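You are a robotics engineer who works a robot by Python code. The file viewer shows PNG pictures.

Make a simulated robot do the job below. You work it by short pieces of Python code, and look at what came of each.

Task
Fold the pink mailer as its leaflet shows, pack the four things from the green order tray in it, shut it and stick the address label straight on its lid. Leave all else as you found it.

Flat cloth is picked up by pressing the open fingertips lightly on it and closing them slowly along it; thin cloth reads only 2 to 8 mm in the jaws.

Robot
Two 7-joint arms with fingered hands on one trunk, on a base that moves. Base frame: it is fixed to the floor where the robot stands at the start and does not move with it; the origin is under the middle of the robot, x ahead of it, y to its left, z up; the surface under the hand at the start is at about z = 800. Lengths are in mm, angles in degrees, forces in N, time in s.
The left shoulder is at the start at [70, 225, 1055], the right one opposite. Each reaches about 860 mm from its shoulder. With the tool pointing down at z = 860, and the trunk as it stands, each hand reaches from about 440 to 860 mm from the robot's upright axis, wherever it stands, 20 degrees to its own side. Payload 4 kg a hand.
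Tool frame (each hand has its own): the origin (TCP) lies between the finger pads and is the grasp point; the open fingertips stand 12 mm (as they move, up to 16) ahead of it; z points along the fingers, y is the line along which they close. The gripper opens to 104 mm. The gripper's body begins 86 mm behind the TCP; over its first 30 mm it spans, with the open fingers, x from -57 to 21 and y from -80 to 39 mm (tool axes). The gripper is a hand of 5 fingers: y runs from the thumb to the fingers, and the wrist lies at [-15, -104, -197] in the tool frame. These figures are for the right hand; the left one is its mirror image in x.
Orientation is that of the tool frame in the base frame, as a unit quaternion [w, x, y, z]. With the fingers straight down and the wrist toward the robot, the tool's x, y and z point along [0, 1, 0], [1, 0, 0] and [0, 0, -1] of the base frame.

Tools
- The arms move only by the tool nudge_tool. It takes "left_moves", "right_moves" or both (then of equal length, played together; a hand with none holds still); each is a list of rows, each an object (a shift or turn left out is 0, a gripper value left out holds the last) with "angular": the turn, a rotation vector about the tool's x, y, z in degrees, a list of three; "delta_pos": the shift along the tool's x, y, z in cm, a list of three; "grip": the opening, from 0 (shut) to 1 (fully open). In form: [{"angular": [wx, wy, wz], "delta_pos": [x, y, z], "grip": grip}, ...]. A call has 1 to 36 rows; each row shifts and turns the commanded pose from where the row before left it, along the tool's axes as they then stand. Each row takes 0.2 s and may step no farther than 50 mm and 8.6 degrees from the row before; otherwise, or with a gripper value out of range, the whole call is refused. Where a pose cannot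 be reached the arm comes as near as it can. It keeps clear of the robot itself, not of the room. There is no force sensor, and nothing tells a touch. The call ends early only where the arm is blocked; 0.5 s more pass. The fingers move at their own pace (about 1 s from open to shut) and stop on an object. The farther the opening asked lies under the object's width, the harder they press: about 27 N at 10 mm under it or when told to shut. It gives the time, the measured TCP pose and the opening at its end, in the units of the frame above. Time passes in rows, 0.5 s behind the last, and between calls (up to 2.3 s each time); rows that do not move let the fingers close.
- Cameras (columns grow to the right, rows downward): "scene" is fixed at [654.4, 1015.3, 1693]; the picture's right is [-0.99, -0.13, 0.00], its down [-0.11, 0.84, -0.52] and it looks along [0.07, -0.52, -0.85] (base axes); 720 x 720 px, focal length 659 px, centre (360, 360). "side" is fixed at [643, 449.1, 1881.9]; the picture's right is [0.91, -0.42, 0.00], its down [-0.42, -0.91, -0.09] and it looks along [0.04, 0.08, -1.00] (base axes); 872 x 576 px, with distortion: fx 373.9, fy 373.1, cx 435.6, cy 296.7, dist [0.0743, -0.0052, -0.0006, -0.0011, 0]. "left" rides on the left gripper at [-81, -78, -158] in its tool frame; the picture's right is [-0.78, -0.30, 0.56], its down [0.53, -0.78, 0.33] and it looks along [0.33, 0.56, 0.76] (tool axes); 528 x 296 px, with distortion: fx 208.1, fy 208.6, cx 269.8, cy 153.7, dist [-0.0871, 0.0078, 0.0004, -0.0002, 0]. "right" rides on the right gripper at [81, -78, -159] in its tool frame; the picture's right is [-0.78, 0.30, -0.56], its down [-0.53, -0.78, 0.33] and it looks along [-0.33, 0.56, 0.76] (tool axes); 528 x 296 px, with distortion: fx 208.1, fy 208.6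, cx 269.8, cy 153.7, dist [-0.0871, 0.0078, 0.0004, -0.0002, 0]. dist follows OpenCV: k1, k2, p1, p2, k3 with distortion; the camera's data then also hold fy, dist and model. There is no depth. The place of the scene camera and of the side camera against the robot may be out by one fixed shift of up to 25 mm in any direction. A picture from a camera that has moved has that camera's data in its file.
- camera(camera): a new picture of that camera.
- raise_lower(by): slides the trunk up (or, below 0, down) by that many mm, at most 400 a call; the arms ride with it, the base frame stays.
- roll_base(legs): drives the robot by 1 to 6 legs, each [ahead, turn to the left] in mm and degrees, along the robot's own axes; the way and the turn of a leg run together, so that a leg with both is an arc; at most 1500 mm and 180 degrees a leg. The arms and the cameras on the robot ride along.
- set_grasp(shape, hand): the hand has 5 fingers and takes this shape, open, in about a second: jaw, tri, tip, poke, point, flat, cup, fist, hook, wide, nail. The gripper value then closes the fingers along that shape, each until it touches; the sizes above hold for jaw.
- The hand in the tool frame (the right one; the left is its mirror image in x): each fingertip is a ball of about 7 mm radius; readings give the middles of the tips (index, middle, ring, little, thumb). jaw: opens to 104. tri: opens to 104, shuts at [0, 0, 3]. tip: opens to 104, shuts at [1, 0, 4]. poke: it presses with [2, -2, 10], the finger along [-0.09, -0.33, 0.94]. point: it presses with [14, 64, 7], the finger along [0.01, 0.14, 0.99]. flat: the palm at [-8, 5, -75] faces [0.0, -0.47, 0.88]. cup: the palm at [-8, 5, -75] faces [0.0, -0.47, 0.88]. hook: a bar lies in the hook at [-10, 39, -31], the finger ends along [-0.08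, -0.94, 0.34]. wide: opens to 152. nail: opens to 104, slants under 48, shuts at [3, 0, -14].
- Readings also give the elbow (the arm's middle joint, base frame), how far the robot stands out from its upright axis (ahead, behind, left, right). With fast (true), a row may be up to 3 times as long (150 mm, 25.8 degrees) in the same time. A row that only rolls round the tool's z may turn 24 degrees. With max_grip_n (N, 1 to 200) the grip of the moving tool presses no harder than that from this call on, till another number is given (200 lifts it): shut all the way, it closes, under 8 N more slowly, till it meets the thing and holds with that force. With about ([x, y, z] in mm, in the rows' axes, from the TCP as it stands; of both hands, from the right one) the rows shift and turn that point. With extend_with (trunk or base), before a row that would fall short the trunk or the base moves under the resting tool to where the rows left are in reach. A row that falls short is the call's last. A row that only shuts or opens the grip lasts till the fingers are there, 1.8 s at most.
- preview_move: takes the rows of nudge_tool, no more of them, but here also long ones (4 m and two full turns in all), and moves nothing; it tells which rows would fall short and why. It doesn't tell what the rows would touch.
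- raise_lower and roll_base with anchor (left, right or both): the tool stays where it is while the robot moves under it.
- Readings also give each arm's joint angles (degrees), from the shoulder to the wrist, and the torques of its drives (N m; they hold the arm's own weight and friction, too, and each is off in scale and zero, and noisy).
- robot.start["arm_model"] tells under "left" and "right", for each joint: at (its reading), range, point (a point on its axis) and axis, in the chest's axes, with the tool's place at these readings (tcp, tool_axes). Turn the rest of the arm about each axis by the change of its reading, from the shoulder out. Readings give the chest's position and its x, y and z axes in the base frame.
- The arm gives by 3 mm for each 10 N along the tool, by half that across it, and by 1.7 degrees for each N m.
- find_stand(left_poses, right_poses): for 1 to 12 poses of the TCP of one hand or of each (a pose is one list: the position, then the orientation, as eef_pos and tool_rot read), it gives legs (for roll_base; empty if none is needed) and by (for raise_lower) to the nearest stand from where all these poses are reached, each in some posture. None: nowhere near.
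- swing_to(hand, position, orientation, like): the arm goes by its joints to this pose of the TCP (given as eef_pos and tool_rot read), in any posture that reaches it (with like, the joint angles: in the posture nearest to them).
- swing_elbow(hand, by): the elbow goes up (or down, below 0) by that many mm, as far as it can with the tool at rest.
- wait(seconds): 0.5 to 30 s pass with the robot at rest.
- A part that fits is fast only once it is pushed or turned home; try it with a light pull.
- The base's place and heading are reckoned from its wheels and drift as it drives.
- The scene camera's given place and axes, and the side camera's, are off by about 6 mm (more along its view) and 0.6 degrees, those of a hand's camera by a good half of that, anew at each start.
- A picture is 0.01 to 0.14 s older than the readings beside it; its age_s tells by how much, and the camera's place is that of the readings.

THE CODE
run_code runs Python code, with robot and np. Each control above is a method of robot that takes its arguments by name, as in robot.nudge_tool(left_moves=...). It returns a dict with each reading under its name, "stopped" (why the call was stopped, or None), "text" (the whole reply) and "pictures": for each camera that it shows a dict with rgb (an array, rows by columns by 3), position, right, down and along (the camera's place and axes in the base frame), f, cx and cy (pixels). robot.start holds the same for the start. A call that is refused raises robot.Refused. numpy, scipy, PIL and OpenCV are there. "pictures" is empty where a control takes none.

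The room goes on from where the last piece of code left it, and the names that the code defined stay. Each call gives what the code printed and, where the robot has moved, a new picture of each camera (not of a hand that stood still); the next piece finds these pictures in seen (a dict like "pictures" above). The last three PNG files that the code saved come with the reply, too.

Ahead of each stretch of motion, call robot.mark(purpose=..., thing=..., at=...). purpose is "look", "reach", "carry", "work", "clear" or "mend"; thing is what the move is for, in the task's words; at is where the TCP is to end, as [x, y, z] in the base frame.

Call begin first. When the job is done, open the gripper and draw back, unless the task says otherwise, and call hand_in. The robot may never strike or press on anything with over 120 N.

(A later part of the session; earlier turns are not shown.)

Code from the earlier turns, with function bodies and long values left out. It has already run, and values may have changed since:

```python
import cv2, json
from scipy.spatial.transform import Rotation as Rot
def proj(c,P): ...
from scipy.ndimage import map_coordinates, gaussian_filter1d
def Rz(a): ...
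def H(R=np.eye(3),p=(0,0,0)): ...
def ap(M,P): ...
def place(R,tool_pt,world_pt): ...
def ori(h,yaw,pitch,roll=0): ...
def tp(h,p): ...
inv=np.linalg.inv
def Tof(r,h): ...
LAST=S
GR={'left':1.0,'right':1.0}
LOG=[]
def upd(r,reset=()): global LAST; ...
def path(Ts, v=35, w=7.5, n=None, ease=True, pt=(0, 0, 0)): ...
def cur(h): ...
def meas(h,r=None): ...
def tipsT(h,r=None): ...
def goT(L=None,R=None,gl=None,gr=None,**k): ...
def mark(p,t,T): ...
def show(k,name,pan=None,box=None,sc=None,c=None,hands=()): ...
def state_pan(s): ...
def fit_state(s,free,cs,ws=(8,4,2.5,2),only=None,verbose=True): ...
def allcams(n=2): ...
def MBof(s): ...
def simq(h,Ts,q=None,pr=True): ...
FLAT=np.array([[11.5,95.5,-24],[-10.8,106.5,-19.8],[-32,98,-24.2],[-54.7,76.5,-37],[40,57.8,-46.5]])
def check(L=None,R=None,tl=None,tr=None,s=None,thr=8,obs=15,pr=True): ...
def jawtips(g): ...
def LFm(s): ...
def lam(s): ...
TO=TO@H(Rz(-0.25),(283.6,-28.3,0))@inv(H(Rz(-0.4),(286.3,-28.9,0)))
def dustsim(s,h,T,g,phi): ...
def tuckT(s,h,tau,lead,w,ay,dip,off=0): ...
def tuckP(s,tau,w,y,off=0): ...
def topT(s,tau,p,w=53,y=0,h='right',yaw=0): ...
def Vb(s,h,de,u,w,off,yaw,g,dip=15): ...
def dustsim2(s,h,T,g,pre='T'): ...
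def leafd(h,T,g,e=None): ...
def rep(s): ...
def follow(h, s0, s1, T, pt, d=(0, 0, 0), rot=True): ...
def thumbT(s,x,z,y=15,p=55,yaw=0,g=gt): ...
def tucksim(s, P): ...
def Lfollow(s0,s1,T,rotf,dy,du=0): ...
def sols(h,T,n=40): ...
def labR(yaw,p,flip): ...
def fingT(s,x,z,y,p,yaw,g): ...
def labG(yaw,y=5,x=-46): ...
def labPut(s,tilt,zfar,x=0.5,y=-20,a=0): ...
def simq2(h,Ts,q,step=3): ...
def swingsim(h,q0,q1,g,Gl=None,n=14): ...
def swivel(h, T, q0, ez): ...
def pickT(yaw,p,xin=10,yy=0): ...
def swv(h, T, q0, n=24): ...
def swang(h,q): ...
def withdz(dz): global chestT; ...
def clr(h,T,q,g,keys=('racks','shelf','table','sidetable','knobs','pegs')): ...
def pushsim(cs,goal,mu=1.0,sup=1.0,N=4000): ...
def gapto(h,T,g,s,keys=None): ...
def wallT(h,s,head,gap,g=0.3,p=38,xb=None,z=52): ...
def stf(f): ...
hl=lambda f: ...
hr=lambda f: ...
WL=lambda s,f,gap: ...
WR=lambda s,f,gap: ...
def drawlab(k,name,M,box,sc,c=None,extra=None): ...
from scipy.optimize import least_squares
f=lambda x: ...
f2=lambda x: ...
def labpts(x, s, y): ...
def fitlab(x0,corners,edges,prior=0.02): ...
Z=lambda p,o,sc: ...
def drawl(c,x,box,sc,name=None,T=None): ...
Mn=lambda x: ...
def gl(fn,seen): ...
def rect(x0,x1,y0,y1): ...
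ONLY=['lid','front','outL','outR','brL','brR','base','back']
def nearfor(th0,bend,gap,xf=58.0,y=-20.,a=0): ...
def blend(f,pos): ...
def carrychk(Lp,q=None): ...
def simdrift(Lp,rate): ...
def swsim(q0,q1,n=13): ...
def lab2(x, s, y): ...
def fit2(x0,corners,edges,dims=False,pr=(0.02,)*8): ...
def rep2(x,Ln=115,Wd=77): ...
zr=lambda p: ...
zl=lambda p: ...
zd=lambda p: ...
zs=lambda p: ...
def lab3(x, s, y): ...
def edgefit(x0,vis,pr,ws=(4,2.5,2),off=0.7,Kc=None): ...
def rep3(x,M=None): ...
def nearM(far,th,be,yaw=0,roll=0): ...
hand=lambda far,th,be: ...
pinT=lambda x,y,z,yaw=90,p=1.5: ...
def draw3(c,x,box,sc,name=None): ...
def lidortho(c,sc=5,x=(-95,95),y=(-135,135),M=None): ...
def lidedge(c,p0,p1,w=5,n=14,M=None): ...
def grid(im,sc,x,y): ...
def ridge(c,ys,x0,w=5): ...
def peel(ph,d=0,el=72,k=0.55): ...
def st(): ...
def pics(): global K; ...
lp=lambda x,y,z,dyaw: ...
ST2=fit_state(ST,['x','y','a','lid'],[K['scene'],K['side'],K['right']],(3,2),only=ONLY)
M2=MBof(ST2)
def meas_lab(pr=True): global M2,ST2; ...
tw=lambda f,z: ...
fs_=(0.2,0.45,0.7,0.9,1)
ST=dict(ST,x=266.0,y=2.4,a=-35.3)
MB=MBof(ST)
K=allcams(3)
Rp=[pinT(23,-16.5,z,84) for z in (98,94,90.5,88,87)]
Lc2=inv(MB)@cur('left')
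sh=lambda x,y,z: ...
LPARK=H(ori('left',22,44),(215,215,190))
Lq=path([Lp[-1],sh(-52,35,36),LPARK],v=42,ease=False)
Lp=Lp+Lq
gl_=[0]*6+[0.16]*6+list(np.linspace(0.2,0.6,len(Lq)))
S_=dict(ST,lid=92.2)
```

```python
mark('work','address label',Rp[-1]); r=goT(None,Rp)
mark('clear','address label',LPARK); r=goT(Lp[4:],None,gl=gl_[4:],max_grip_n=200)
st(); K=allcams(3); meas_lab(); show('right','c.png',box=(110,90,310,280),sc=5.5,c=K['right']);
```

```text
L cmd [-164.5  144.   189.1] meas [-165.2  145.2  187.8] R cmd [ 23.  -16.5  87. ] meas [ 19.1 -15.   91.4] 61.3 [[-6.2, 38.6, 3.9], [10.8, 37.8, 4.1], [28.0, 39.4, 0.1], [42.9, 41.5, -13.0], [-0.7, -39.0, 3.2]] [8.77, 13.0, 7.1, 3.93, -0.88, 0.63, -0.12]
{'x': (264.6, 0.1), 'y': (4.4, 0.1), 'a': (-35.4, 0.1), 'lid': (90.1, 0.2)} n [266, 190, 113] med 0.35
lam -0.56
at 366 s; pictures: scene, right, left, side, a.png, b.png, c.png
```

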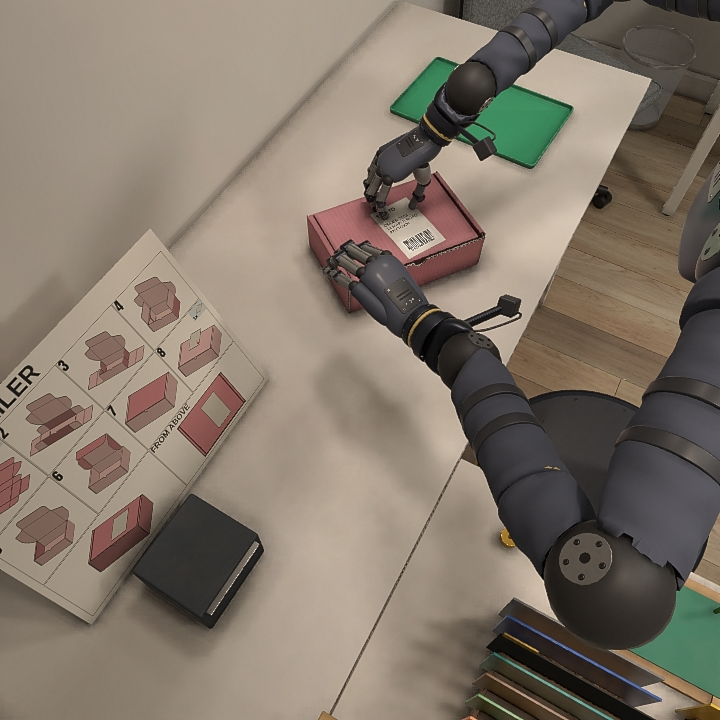

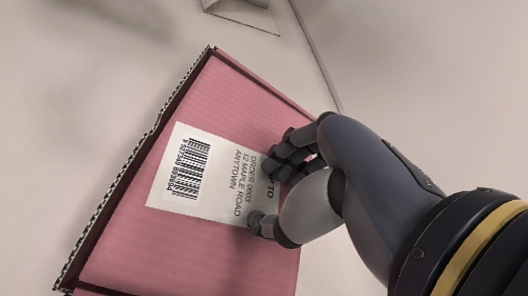

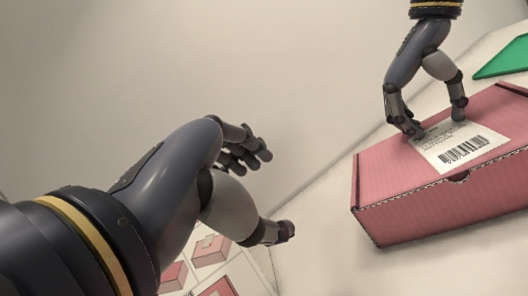

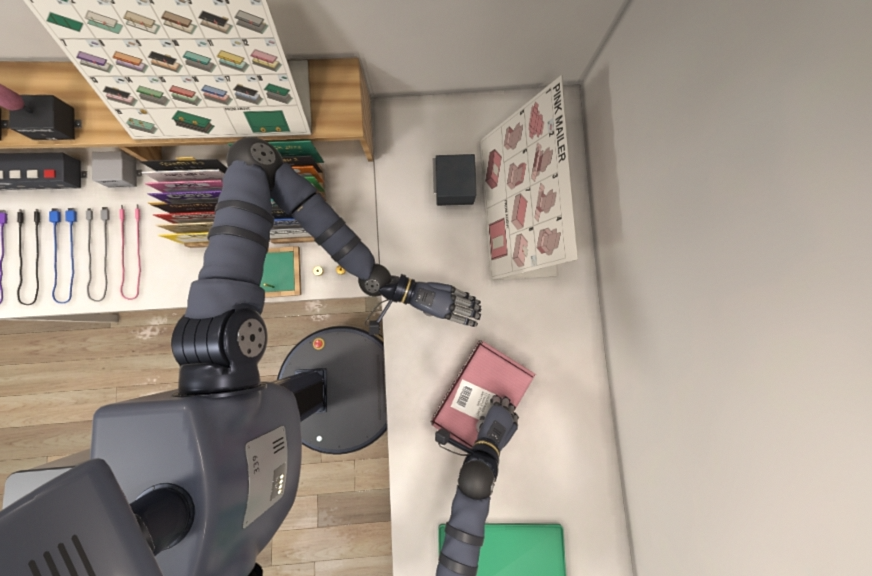

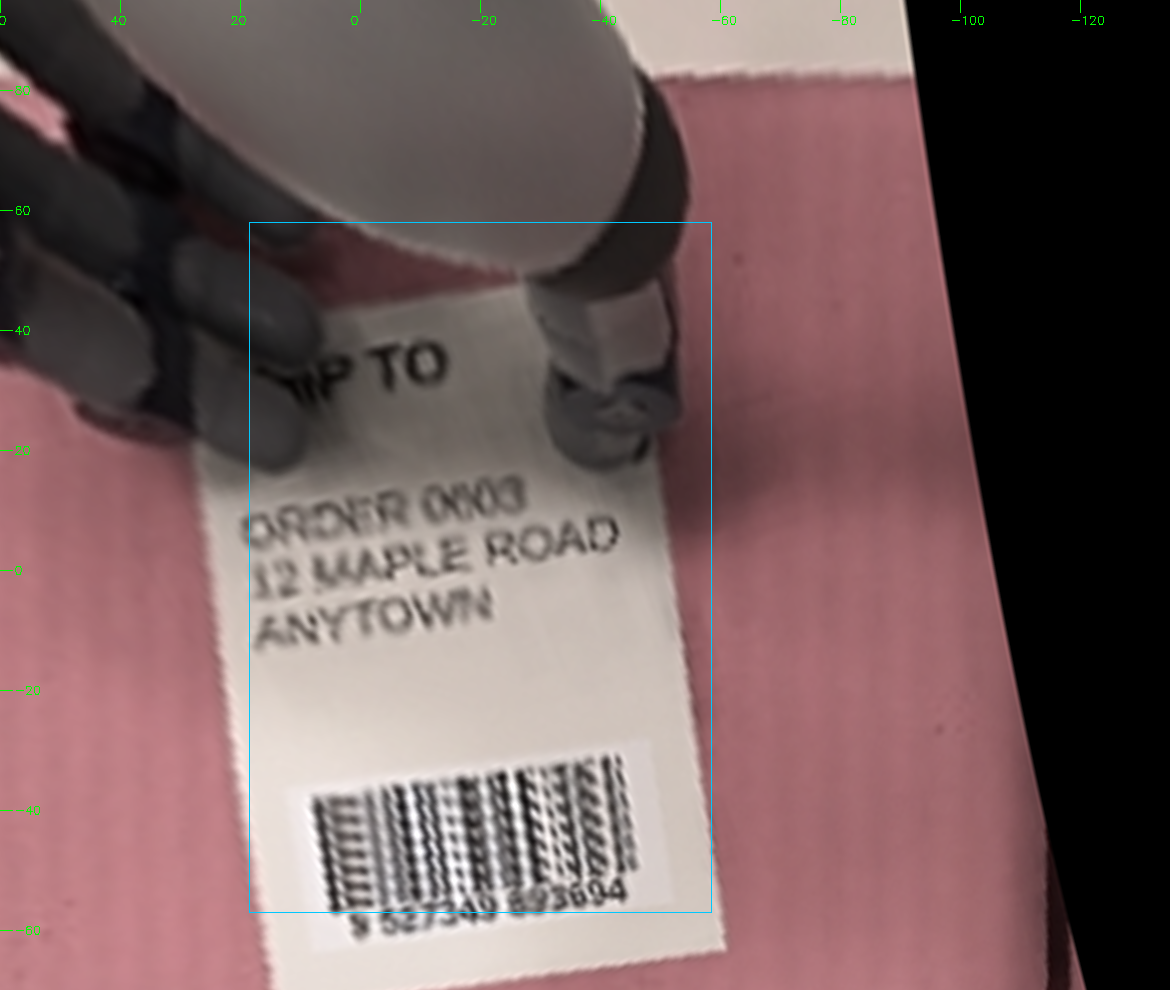

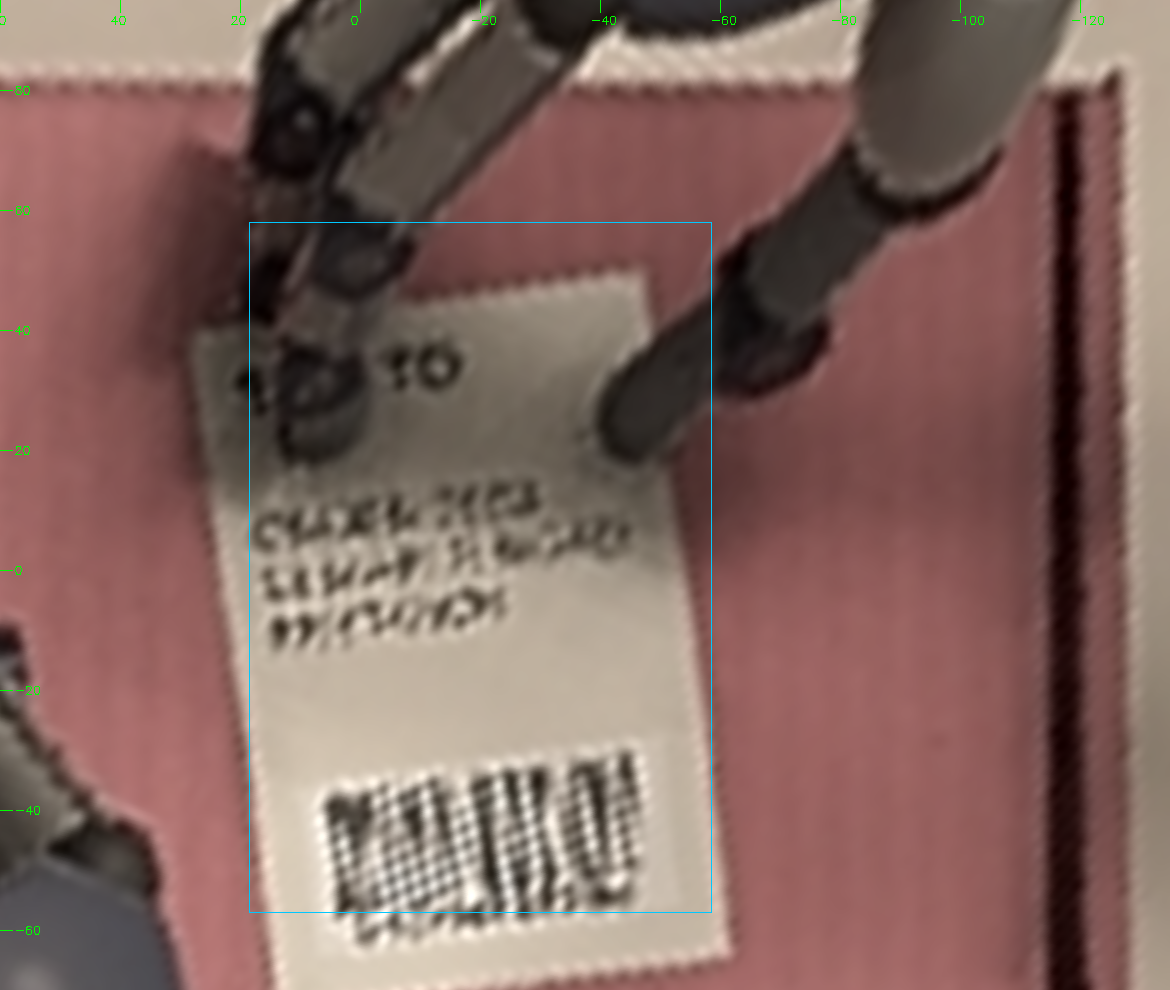

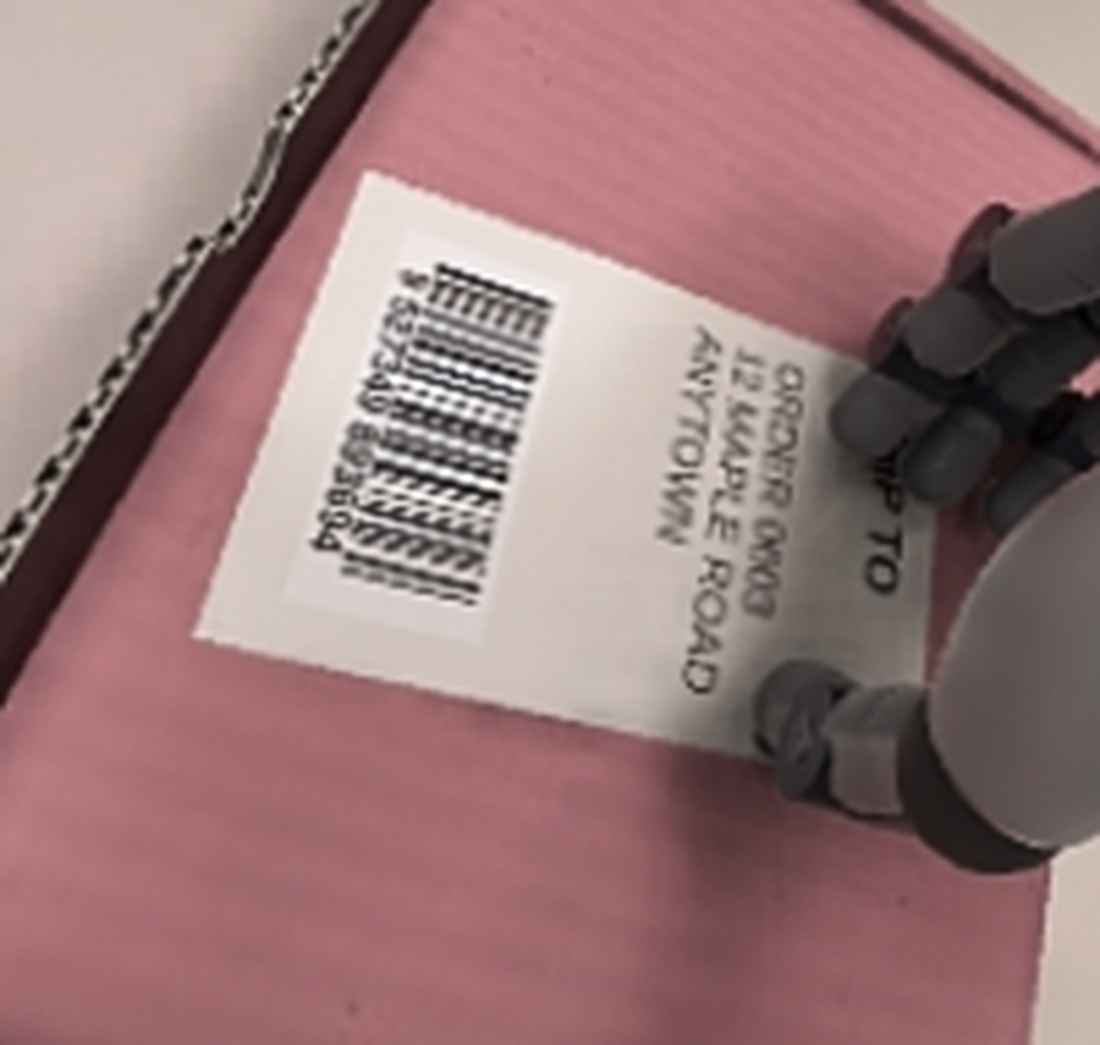

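```python
for r_,c_ in LOG[-9:]:
    Tm=inv(MB)@inv(TO)@Tof(r_,'right'); Tc=inv(MB)@inv(TO)@c_['right']; D=Tm@inv(Tc)
    print(r_['time'],Tc[:3,3].round(1),(Tm[:3,3]-Tc[:3,3]).round(1),np.degrees(Rot.from_matrix(D[:3,:3]).as_rotvec()).round(2),r_['right_joint torques'],np.array(r_['right_fingertips'])[[0,1,4]].ravel())
ST=ST2; MB=MBof(ST)
def labfit(x0,cams_,vis=None,M=None,w=(4,2,1.5)):
    M=MB if M is None else M; x=np.array(x0,float)
    for ww in w:
        obs=[]
        for k in cams_:
            c=K[k]; lab=cv2.cvtColor(c['rgb'],cv2.COLOR_RGB2LAB).astype(float); R2=Rz(x[2])[:2,:2]
            S=[((s,sg*38.5),(0,sg)) for sg in(-1,1) for s in np.linspace(-52,52,18)]+[((sg*57.5,y),(sg,0)) for sg in(-1,1) for y in np.linspace(-33,33,12)]
            for p,n_ in S:
                P=x[:2]+R2@p; N=R2@n_; ds=np.arange(-ww-2,ww+2.01,0.1); Q=P+ds[:,None]*N; uv=proj(c,ap(M,np.c_[Q,79.0-(80-Q[:,0])*0.02]))
                if uv.min()<2 or uv[:,0].max()>lab.shape[1]-3 or uv[:,1].max()>lab.shape[0]-3: continue
                a_=map_coordinates(lab[...,1],[uv[:,1],uv[:,0]],order=1); l_=map_coordinates(lab[...,0],[uv[:,1],uv[:,0]],order=1)
                if a_[-1]-a_[0]<10 or l_[0]<l_[-1]: continue
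                g=gaussian_filter1d(np.gradient(a_)-0.3*np.gradient(l_),8); obs.append((k,np.array(p),np.array(n_),P+ds[g.argmax()]*N))
        f=lambda z:np.array([(Rz(z[2])[:2,:2].T@(q-z[:2])-p)@n_ for k,p,n_,q in obs])
        s=least_squares(f,x,loss='soft_l1',f_scale=0.5); x=s.x
    print(cams_,'label',x.round(2),'n',len(obs),'med',np.median(abs(s.fun)).round(2)); return x
for k in K: xL=labfit((-10.5,-16,7),[k])
```

```text
343.7 [ 43.4 -30.4  88.5] [-0.7 -0.1  0. ] [ 0.22  0.03 -0.03] [17.19, 0.08, 7.81, 1.17, -0.34, 0.93, 0.27] [  5.9  58.3   3.4 -10.4  58.6   3.4  -0.1 -59.    0.3]
351.5 [ 48.  -25.5 118. ] [ 0.8 -0.7  0.1] [0.19 0.26 0.26] [17.41, -0.25, 8.04, 0.69, -0.27, 0.97, 0.26] [  6.   22.3   4.3 -12.   25.1   3.1   0.1 -24.    2.9]
353.4 [ 40.1 -21.5  87.5] [-0.6  0.6  4.9] [0.14 0.1  0.26] [15.22, -0.36, 5.35, -0.02, -0.25, 0.42, 0.11] [  5.7  25.    3.9 -10.7  25.3   3.8  -0.2 -25.9   2.6]
354.8 [ 42.9 -20.1 105. ] [ 0.7 -0.8  0.7] [ 0.19  0.26 -0.21] [17.34, -0.38, 7.92, 0.54, -0.26, 0.96, 0.24] [  5.7  25.    3.9 -10.7  25.3   3.8  -0.2 -25.9   2.6]
357.2 [ 41.9 -18.1  89.5] [-0.7  1.5  1.5] [0.04 0.1  0.18] [15.44, -0.39, 5.82, 0.7, -0.07, 0.39, 0.18] [  5.7  25.    3.9 -10.7  25.3   3.8  -0.2 -25.9   2.6]
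358.6 [ 41.9 -21.   89.5] [-0.6  3.5  3.1] [ 0.09 -0.21  0.28] [15.38, -0.14, 5.82, 0.86, -0.17, 0.31, 0.14] [  5.7  25.    3.9 -10.7  25.3   3.8  -0.2 -25.9   2.6]
359.9 [ 24. -17. 103.] [-1.5  0.6  0.8] [ 0.14 -0.09  0.03] [17.75, 0.44, 7.76, 0.73, -0.36, 0.94, 0.21] [  5.7  25.    3.9 -10.7  25.3   3.8  -0.2 -25.9   2.6]
361.2 [ 23.  -16.5  87. ] [-2.4  0.6  5.6] [-0.06  0.07  0.19] [14.53, -0.67, 5.07, 0.3, -0.25, 0.43, 0.15] [  5.7  25.    3.9 -10.7  25.3   3.8  -0.5 -27.2   3.3]
365.8 [ 23.  -16.5  87. ] [-3.9  1.5  4.4] [-0.01 -0.03  0.09] [15.0, 1.58, 5.31, 0.08, -0.45, 0.08, 0.03] [  5.7  25.    3.9 -10.7  25.3   3.8  -0.5 -27.2   3.3]
['scene'] label [-11.79 -17.42   7.71] n 50 med 0.21
['side'] label [-11.01 -17.61   7.76] n 39 med 0.12
['left'] label [-11.34 -13.89   7.43] n 48 med 0.31
['right'] label [-11.65 -14.82   7.92] n 44 med 0.11
at 366 s; pictures: none, as the robot has not moved
```

```python
xL=np.array([-11.4,-16.5,7.8]); xT=np.array([0.5,-20,0.])
Tm=inv(MB)@meas('right'); Tc=inv(MB)@cur('right'); print(Tm[:3,3].round(1),Tc[:3,3].round(1))
def Lm(x): return H(Rz(x[2]),(x[0],x[1],0))
Tb0=H(Tc[:3,:3],np.r_[Tm[:2,3],Tc[2,3]]); Tb1=Lm(xT)@inv(Lm(xL))@Tb0; d=Tb1[:3,3]-Tb0[:3,3]; Tb1[:3,3]+=d/np.linalg.norm(d)*1.5+[0,0,1.0]; print(Tb1[:3,3].round(1))
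Rp=path([cur('right'),MB@Tb1],n=8)
mark('mend','address label',Rp[-1]); r=goT(None,Rp); st(); print(LAST['right_joint torques']); K=allcams(3); meas_lab()
for k in ('scene','side','right'): labfit((xL+xT)/2,[k],M=M2,w=(8,5,3,2))
```

```text
[ 21.4 -15.8  91.4] [ 25.3 -17.3  87. ]
[ 34.3 -24.6  88. ]
L cmd [-162.4  143.   189.1] meas [-162.9  144.3  187.7] R cmd [ 34.3 -24.6  88. ] meas [ 31.8 -23.4  91.3] 61.3 [[-6.2, 38.6, 3.9], [10.8, 37.8, 4.1], [28.0, 39.4, 0.1], [42.9, 41.5, -13.0], [-0.7, -39.0, 3.2]] [9.24, 13.2, 7.18, 3.99, -0.83, 0.61, -0.12]
[15.36, 1.49, 5.9, 0.87, -0.64, 0.17, 0.14]
{'x': (264.5, 0.1), 'y': (4.6, 0.2), 'a': (-35.5, 0.1), 'lid': (90.2, 0.2)} n [272, 193, 127] med 0.35
lam -0.65
['scene'] label [-11.81 -17.3    7.73] n 51 med 0.3
['side'] label [-10.82 -17.7    7.81] n 44 med 0.13
['right'] label [-11.26 -15.35   8.36] n 47 med 0.2
at 368 s; pictures: scene, right, side, a.png, b.png, c.png
```

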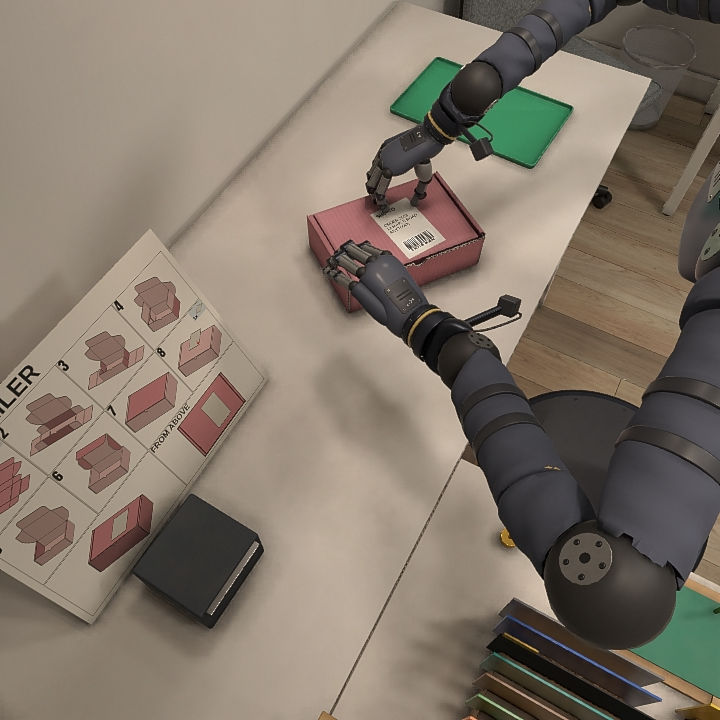

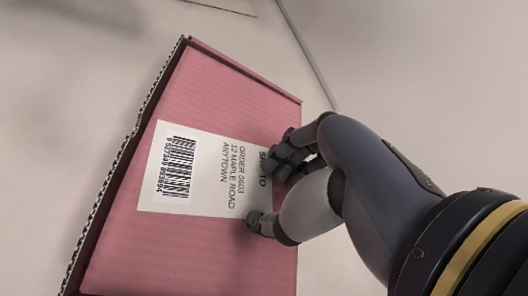

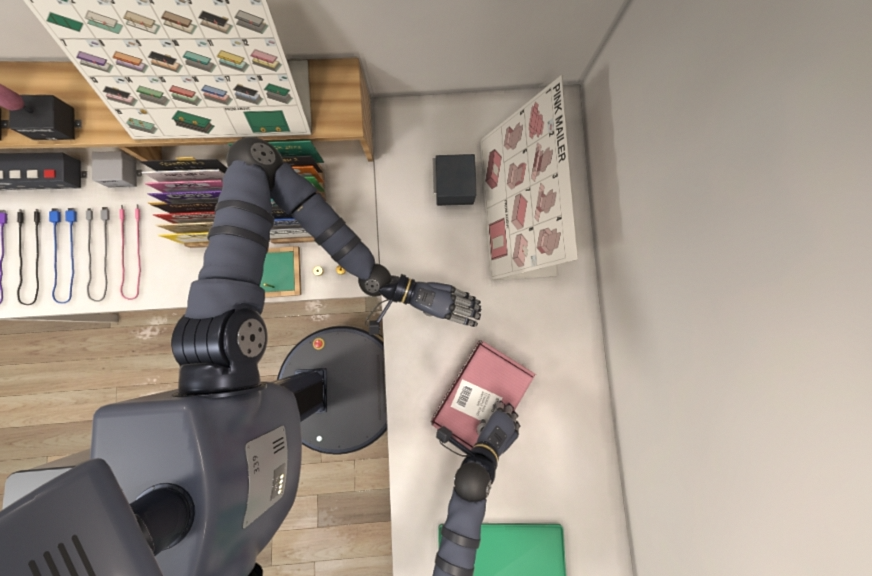

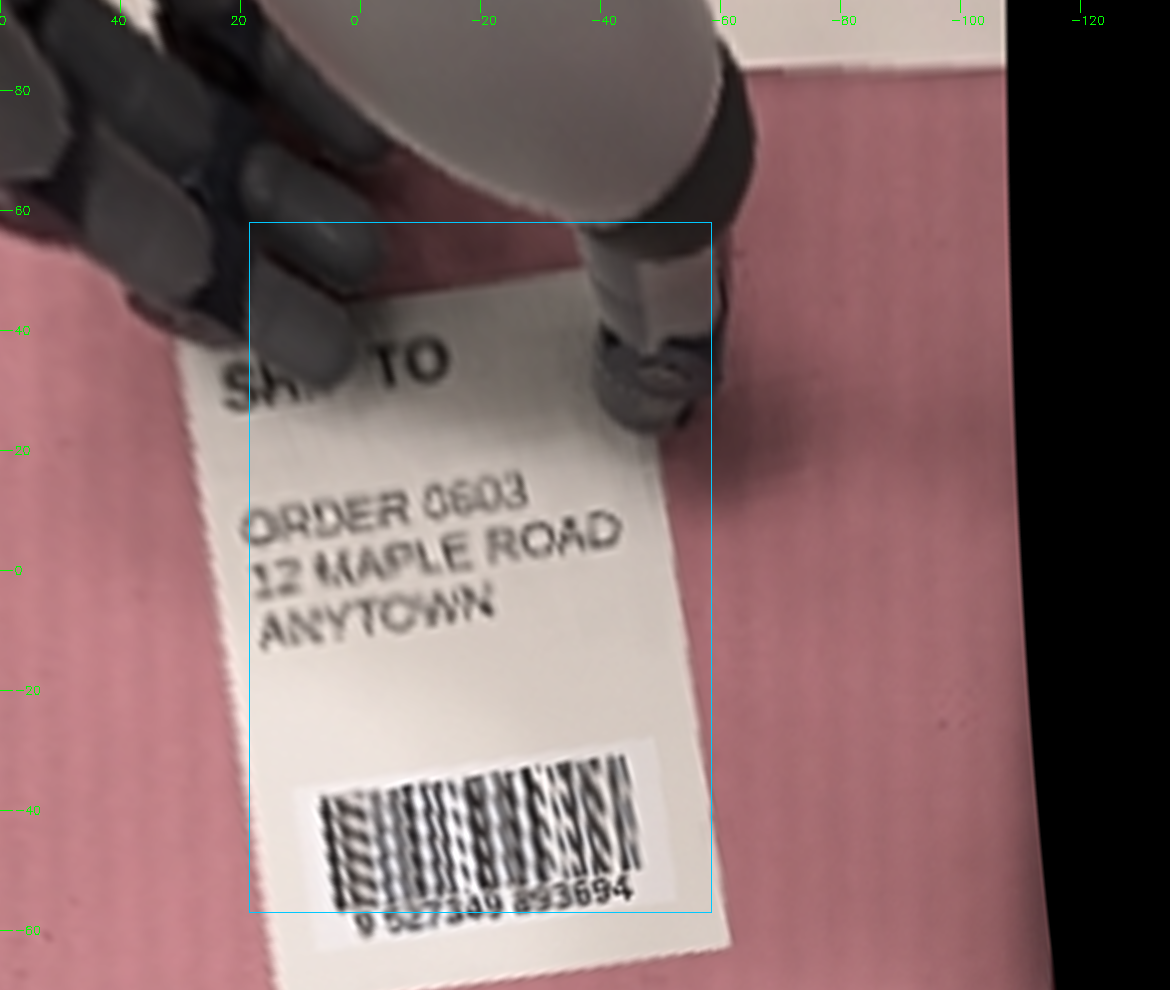

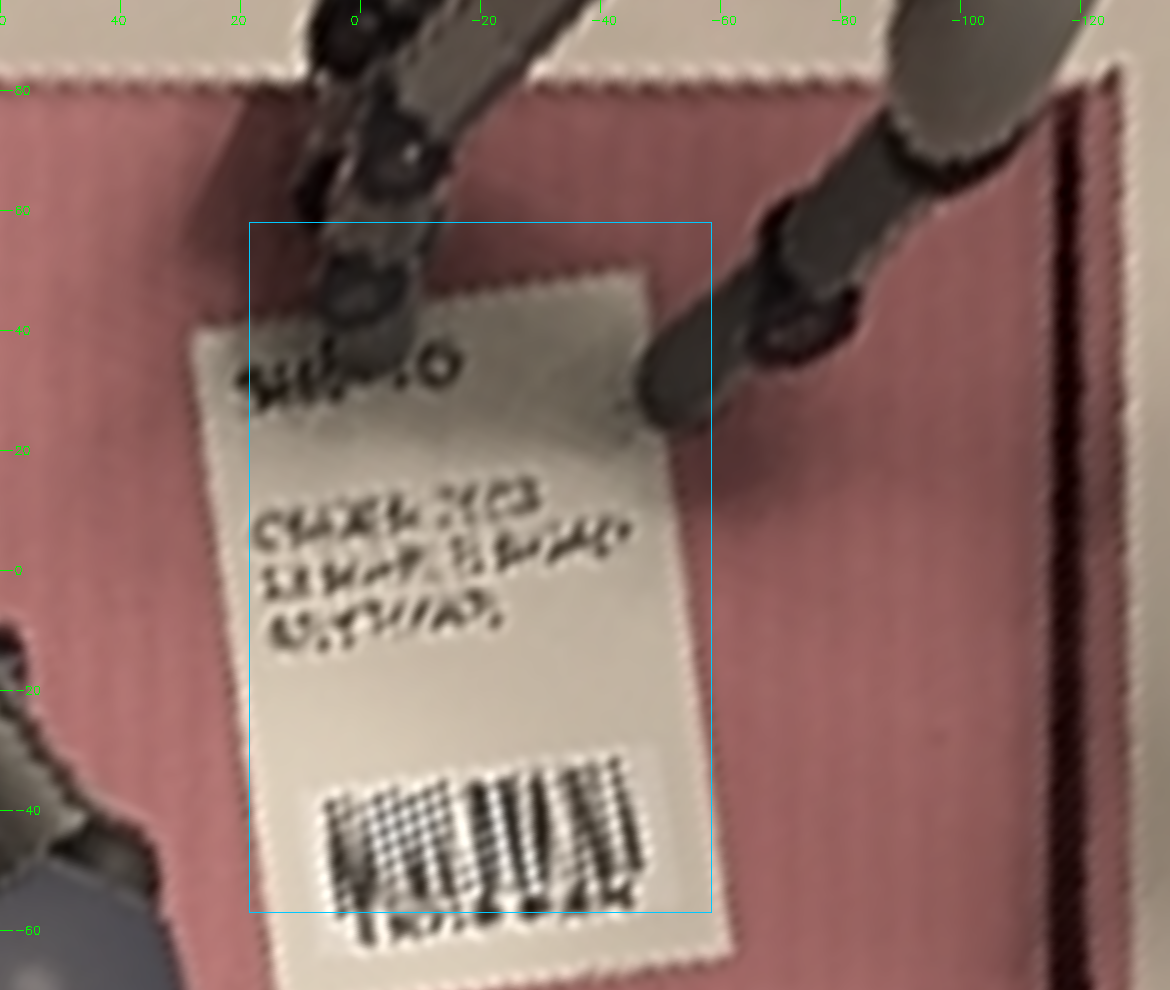

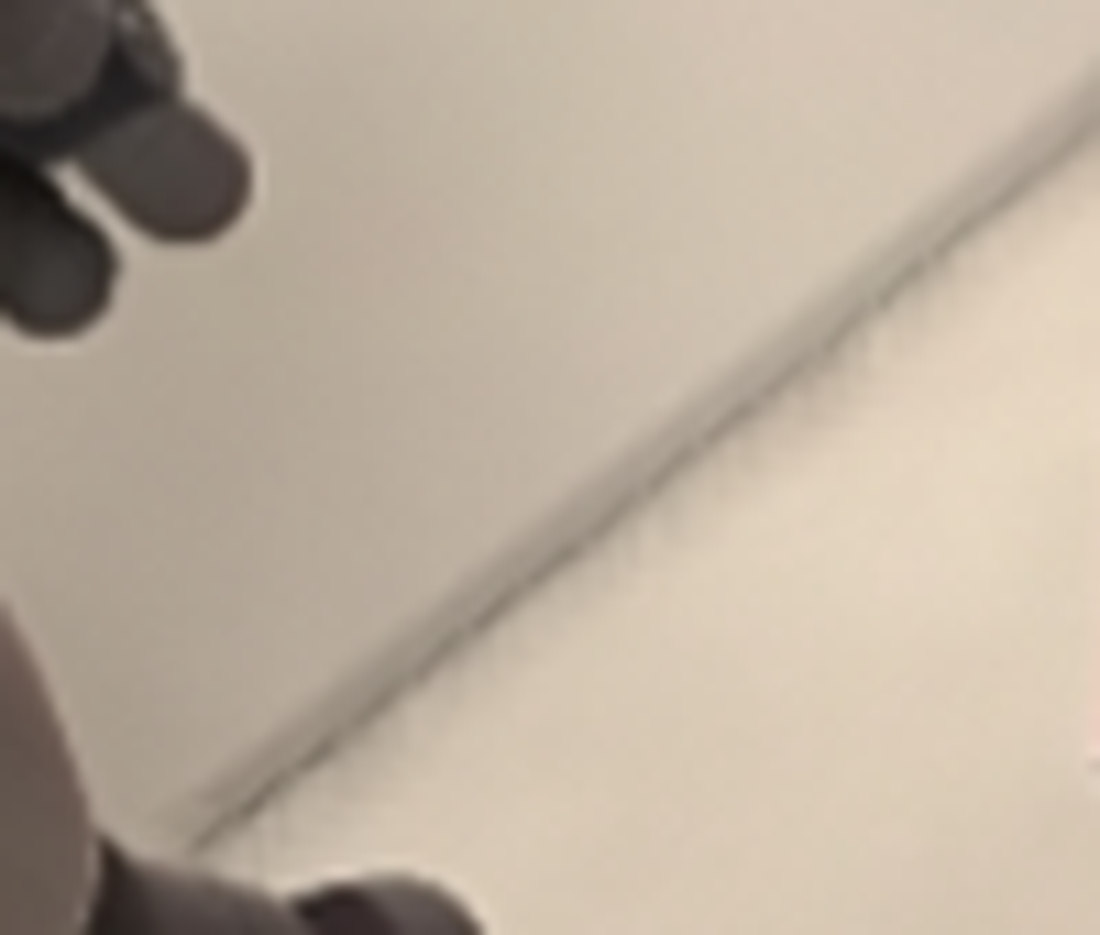

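```python
ST=ST2; MB=MBof(ST)
holdL=lambda z:MB@place(ori('left',-8,40),tp('left',jawtips(0.6)[0]),(-52,72,z))
print(ap(inv(MB)@holdL(84),tp('left',jawtips(0.6)) if 0 else jawtips(0.6)*[-1,1,1]).round(),gapto('left',holdL(100),0.6,ST),gapto('left',holdL(84),0.6,ST,['front','outL','brL']))
Rc=inv(MB)@cur('right')
Rp=path([cur('right'),MB@H(Rc[:3,:3],Rc[:3,3]+[-1,0,14]),pinT(26,-60,108,84,-1)],v=20)
Lp=path([cur('left'),H(np.eye(3),(-8,14,40))@holdL(100),holdL(100)],v=32,n=max(len(Rp),6)); print(len(Lp),len(Rp))
check(Lp,Rp,tl=jawtips(0.6),tr=jawtips(0.35),s=ST,thr=4,obs=20)
mark('mend','address label',Rp[-1]); r=goT(Lp,Rp)
r=upd(robot.set_grasp(shape='wide',hand='right')); print(LAST['right_fingertips'],LAST['right_gripper_width']); GR['right']=1.0
K=allcams(3); print(ap(inv(MB),tipsT('right')).round(1))
show('left','a.png',box=(200,0,528,296),sc=3.5,c=K['left']); show('right','b.png',box=(100,40,400,296),sc=3.8,c=K['right']); show('scene','c.png',box=(290,110,520,330),sc=4.5,c=K['scene']);
```

```text
[[ -52.   72.   84.]
 [ -54.   89.   84.]
 [ -58.  105.   87.]
 [ -71.  118.   99.]
 [-112.   70.   35.]] (np.float64(15.236202317756138), 'lid', 'M3', [-54.0, 89.0, 100.0]) (np.float64(9.275541774022638), 'brL', 'R3', [-58.0, 105.0, 87.0])
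6 4
end q {'left': [17, 54, -59, 112, 131, 26, -82], 'right': [77, 33, -99, 101, 58, -44, 31]}
[[6.0, 82.2, -14.0], [-12.0, 78.4, -10.2], [-28.2, 81.3, -16.5], [-47.1, 74.5, -34.1], [-1.3, -82.1, -12.4]] 148.6
[[  28.    24.5  122.3]
 [  45.4   18.8  118.5]
 [  61.9   20.   124.7]
 [  80.1   11.5  142.3]
 [  17.8 -139.7  122.9]]
at 371 s; pictures: scene, right, left, side, a.png, b.png, c.png
```

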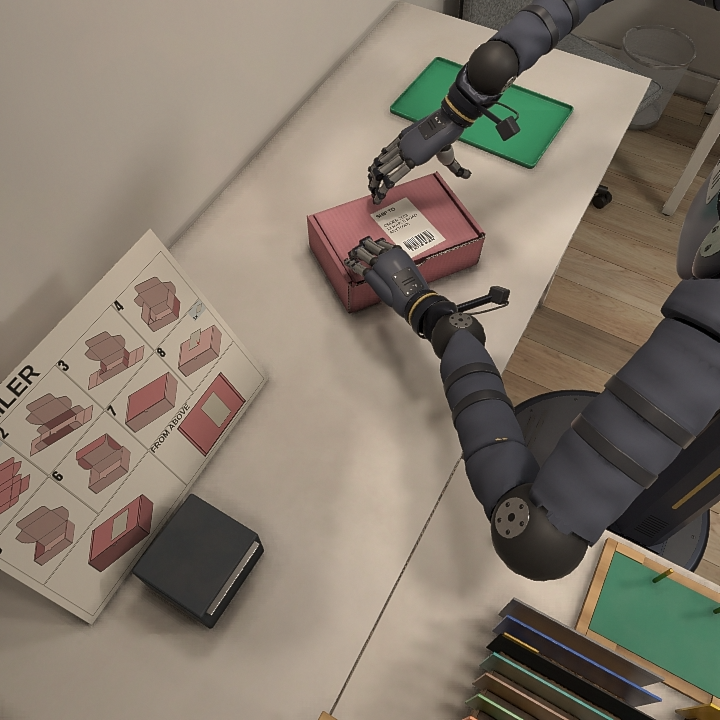

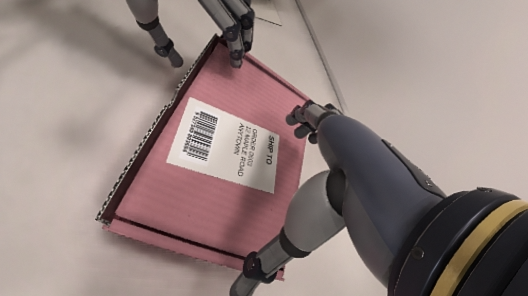

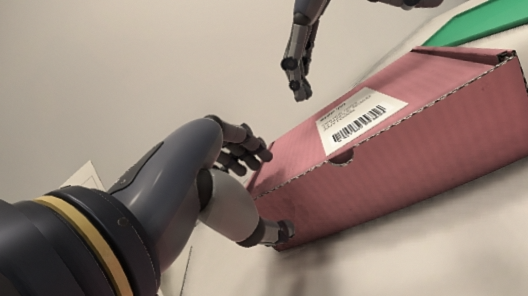

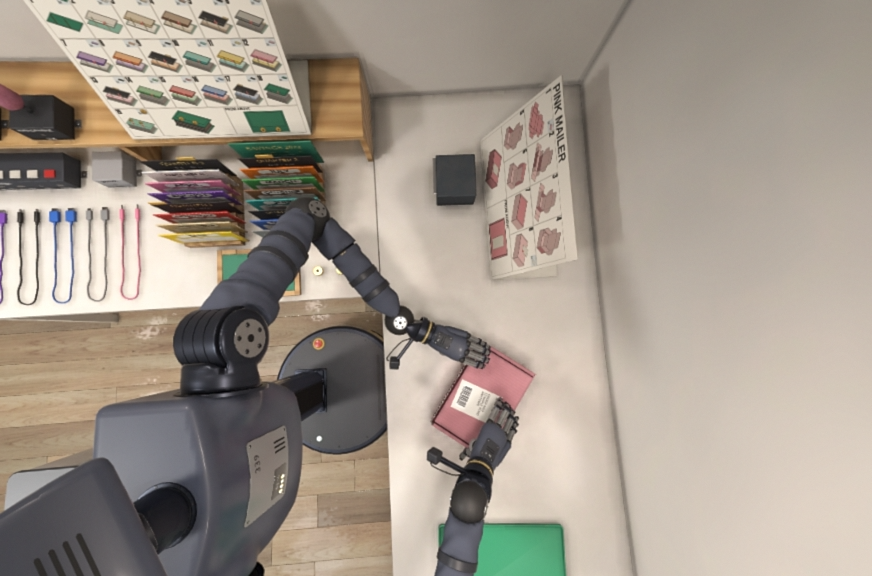

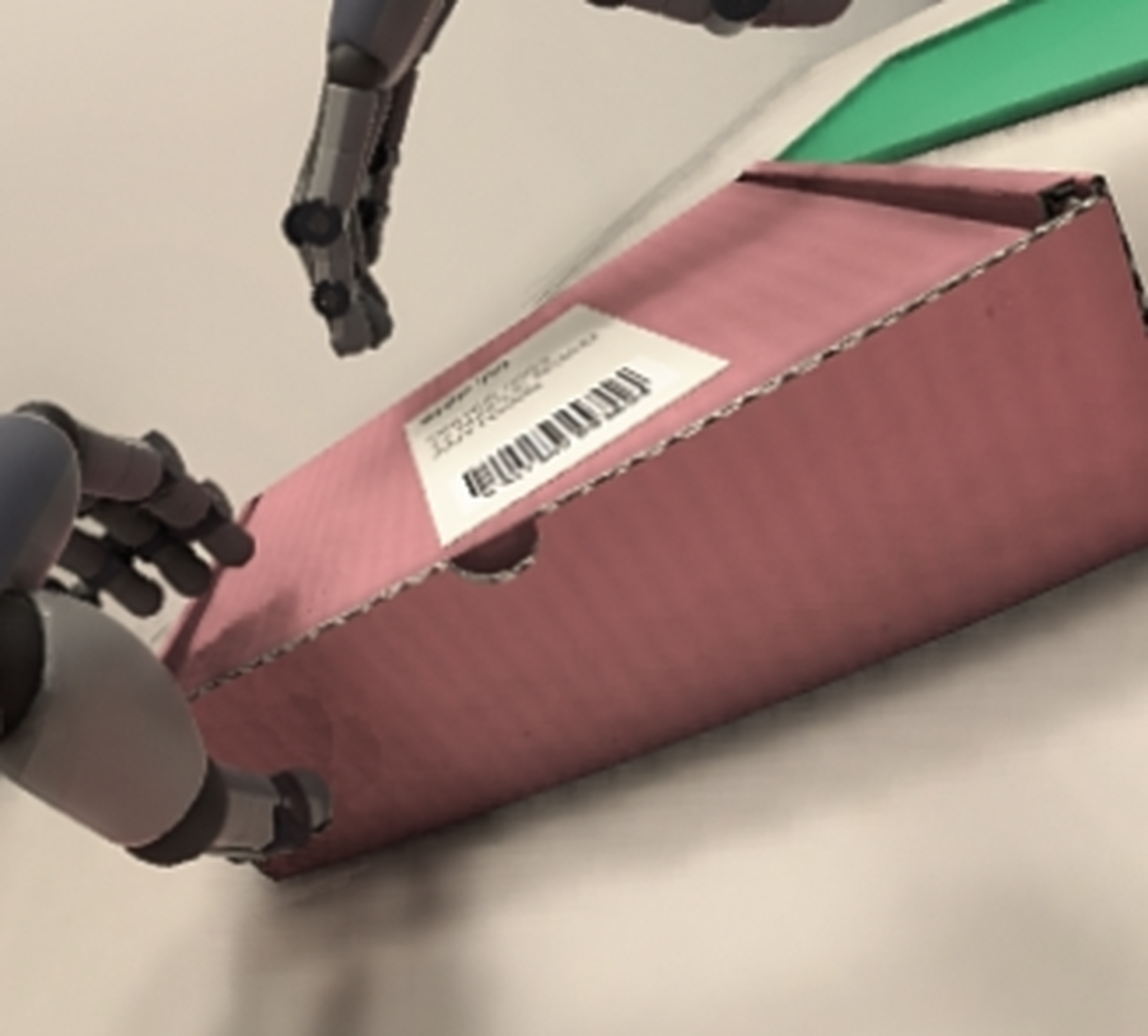

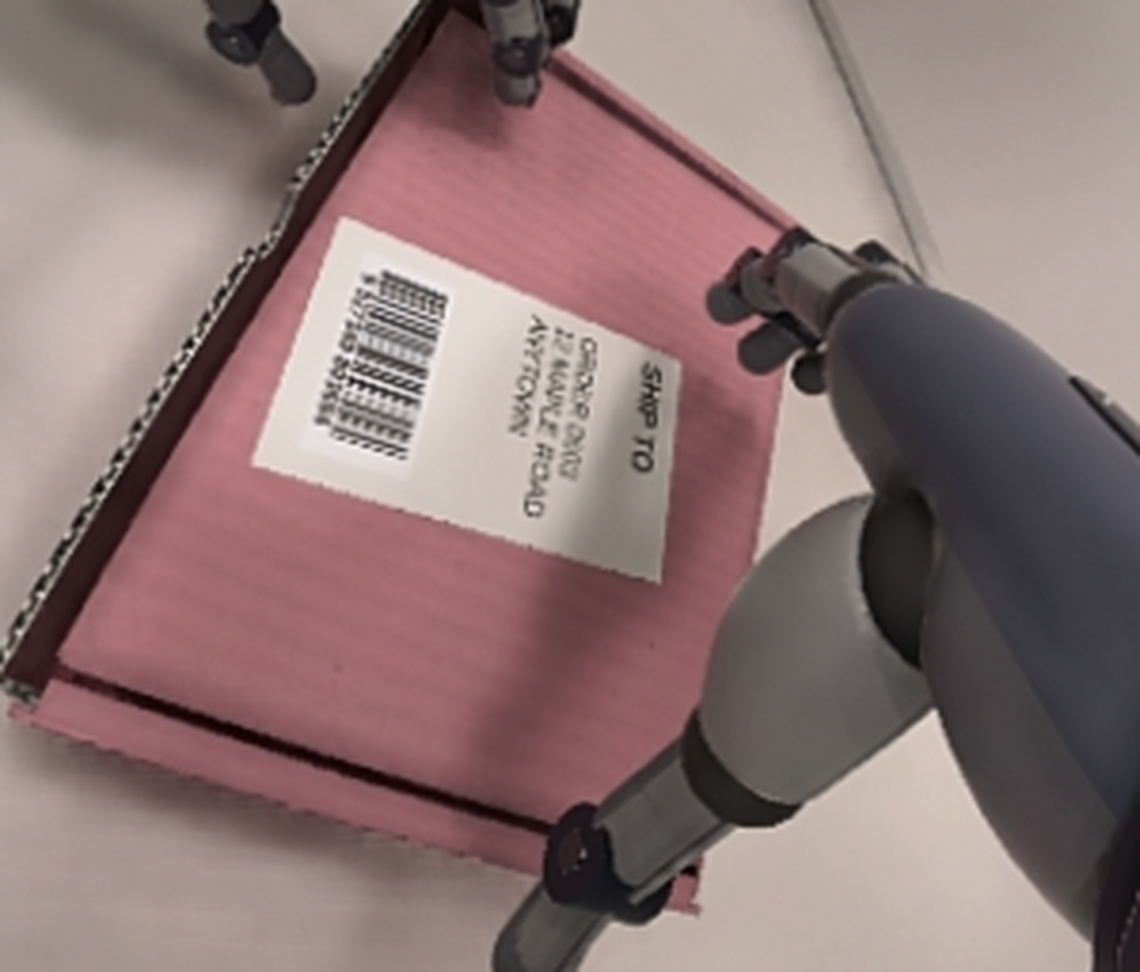

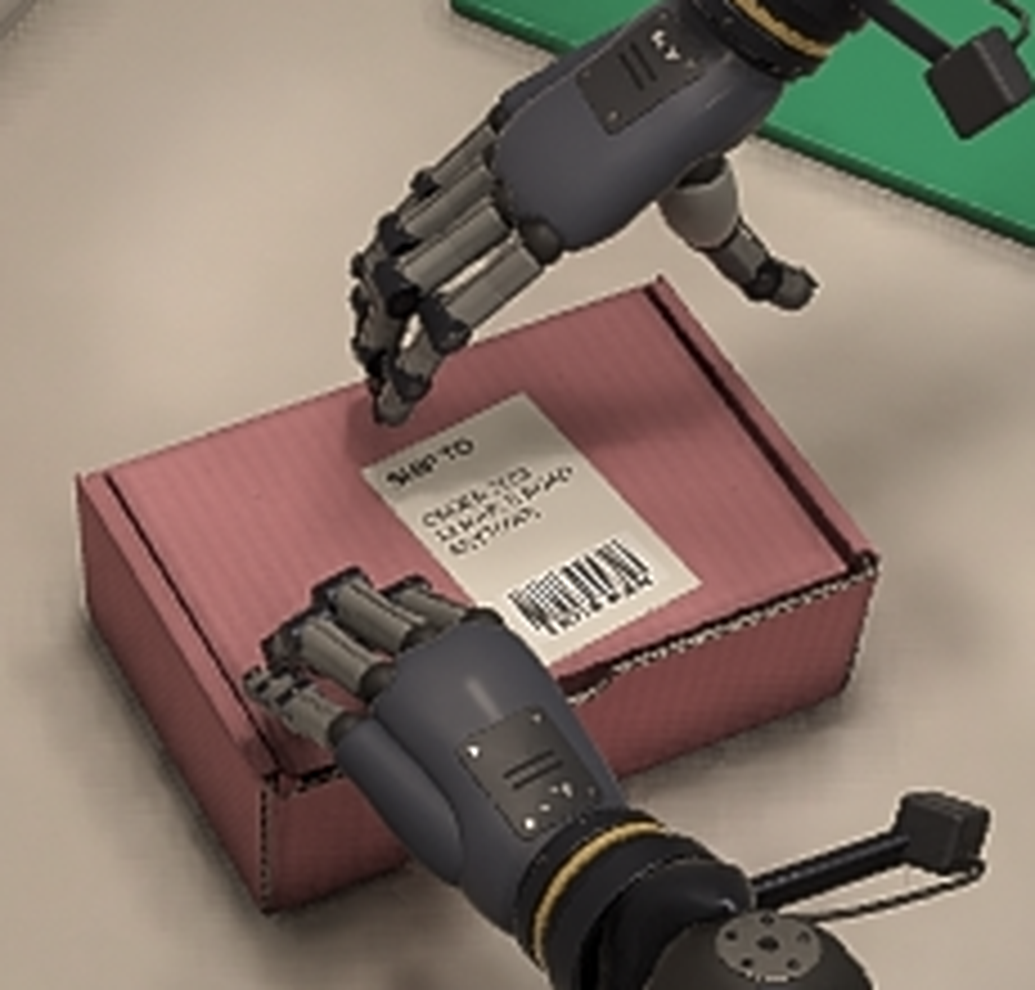

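```python
print(FLAT)
for l0 in (90.2,92,94): s_=fit_state(dict(ST,lid=l0),['x','y','a','lid','front'],list(K.values()),(2.5,2),only=ONLY); print(lam(s_))
show('left','a.png',pan={k:v for k,v in state_pan(s_).items() if k in('lid','brR','front')},box=(380,20,528,130),sc=8,c=K['left']);
```

```text
[[ 11.5  95.5 -24. ]
 [-10.8 106.5 -19.8]
 [-32.   98.  -24.2]
 [-54.7  76.5 -37. ]
 [ 40.   57.8 -46.5]]
{'x': (265.7, 0.1), 'y': (3.9, 0.1), 'a': (-35.5, 0.1), 'lid': (91.7, 0.1), 'front': (86.0, 0.2)} n [326, 195, 223, 173] med 0.34
-2.1461304740149956
{'x': (265.8, 0.1), 'y': (3.9, 0.1), 'a': (-35.4, 0.1), 'lid': (91.8, 0.2), 'front': (86.0, 0.2)} n [325, 196, 223, 160] med 0.35
-2.2873109553237185
{'x': (265.8, 0.1), 'y': (3.8, 0.1), 'a': (-35.4, 0.1), 'lid': (91.9, 0.2), 'front': (85.9, 0.2)} n [327, 196, 220, 155] med 0.35
-2.3585209134388663
at 371 s; pictures: a.png
```

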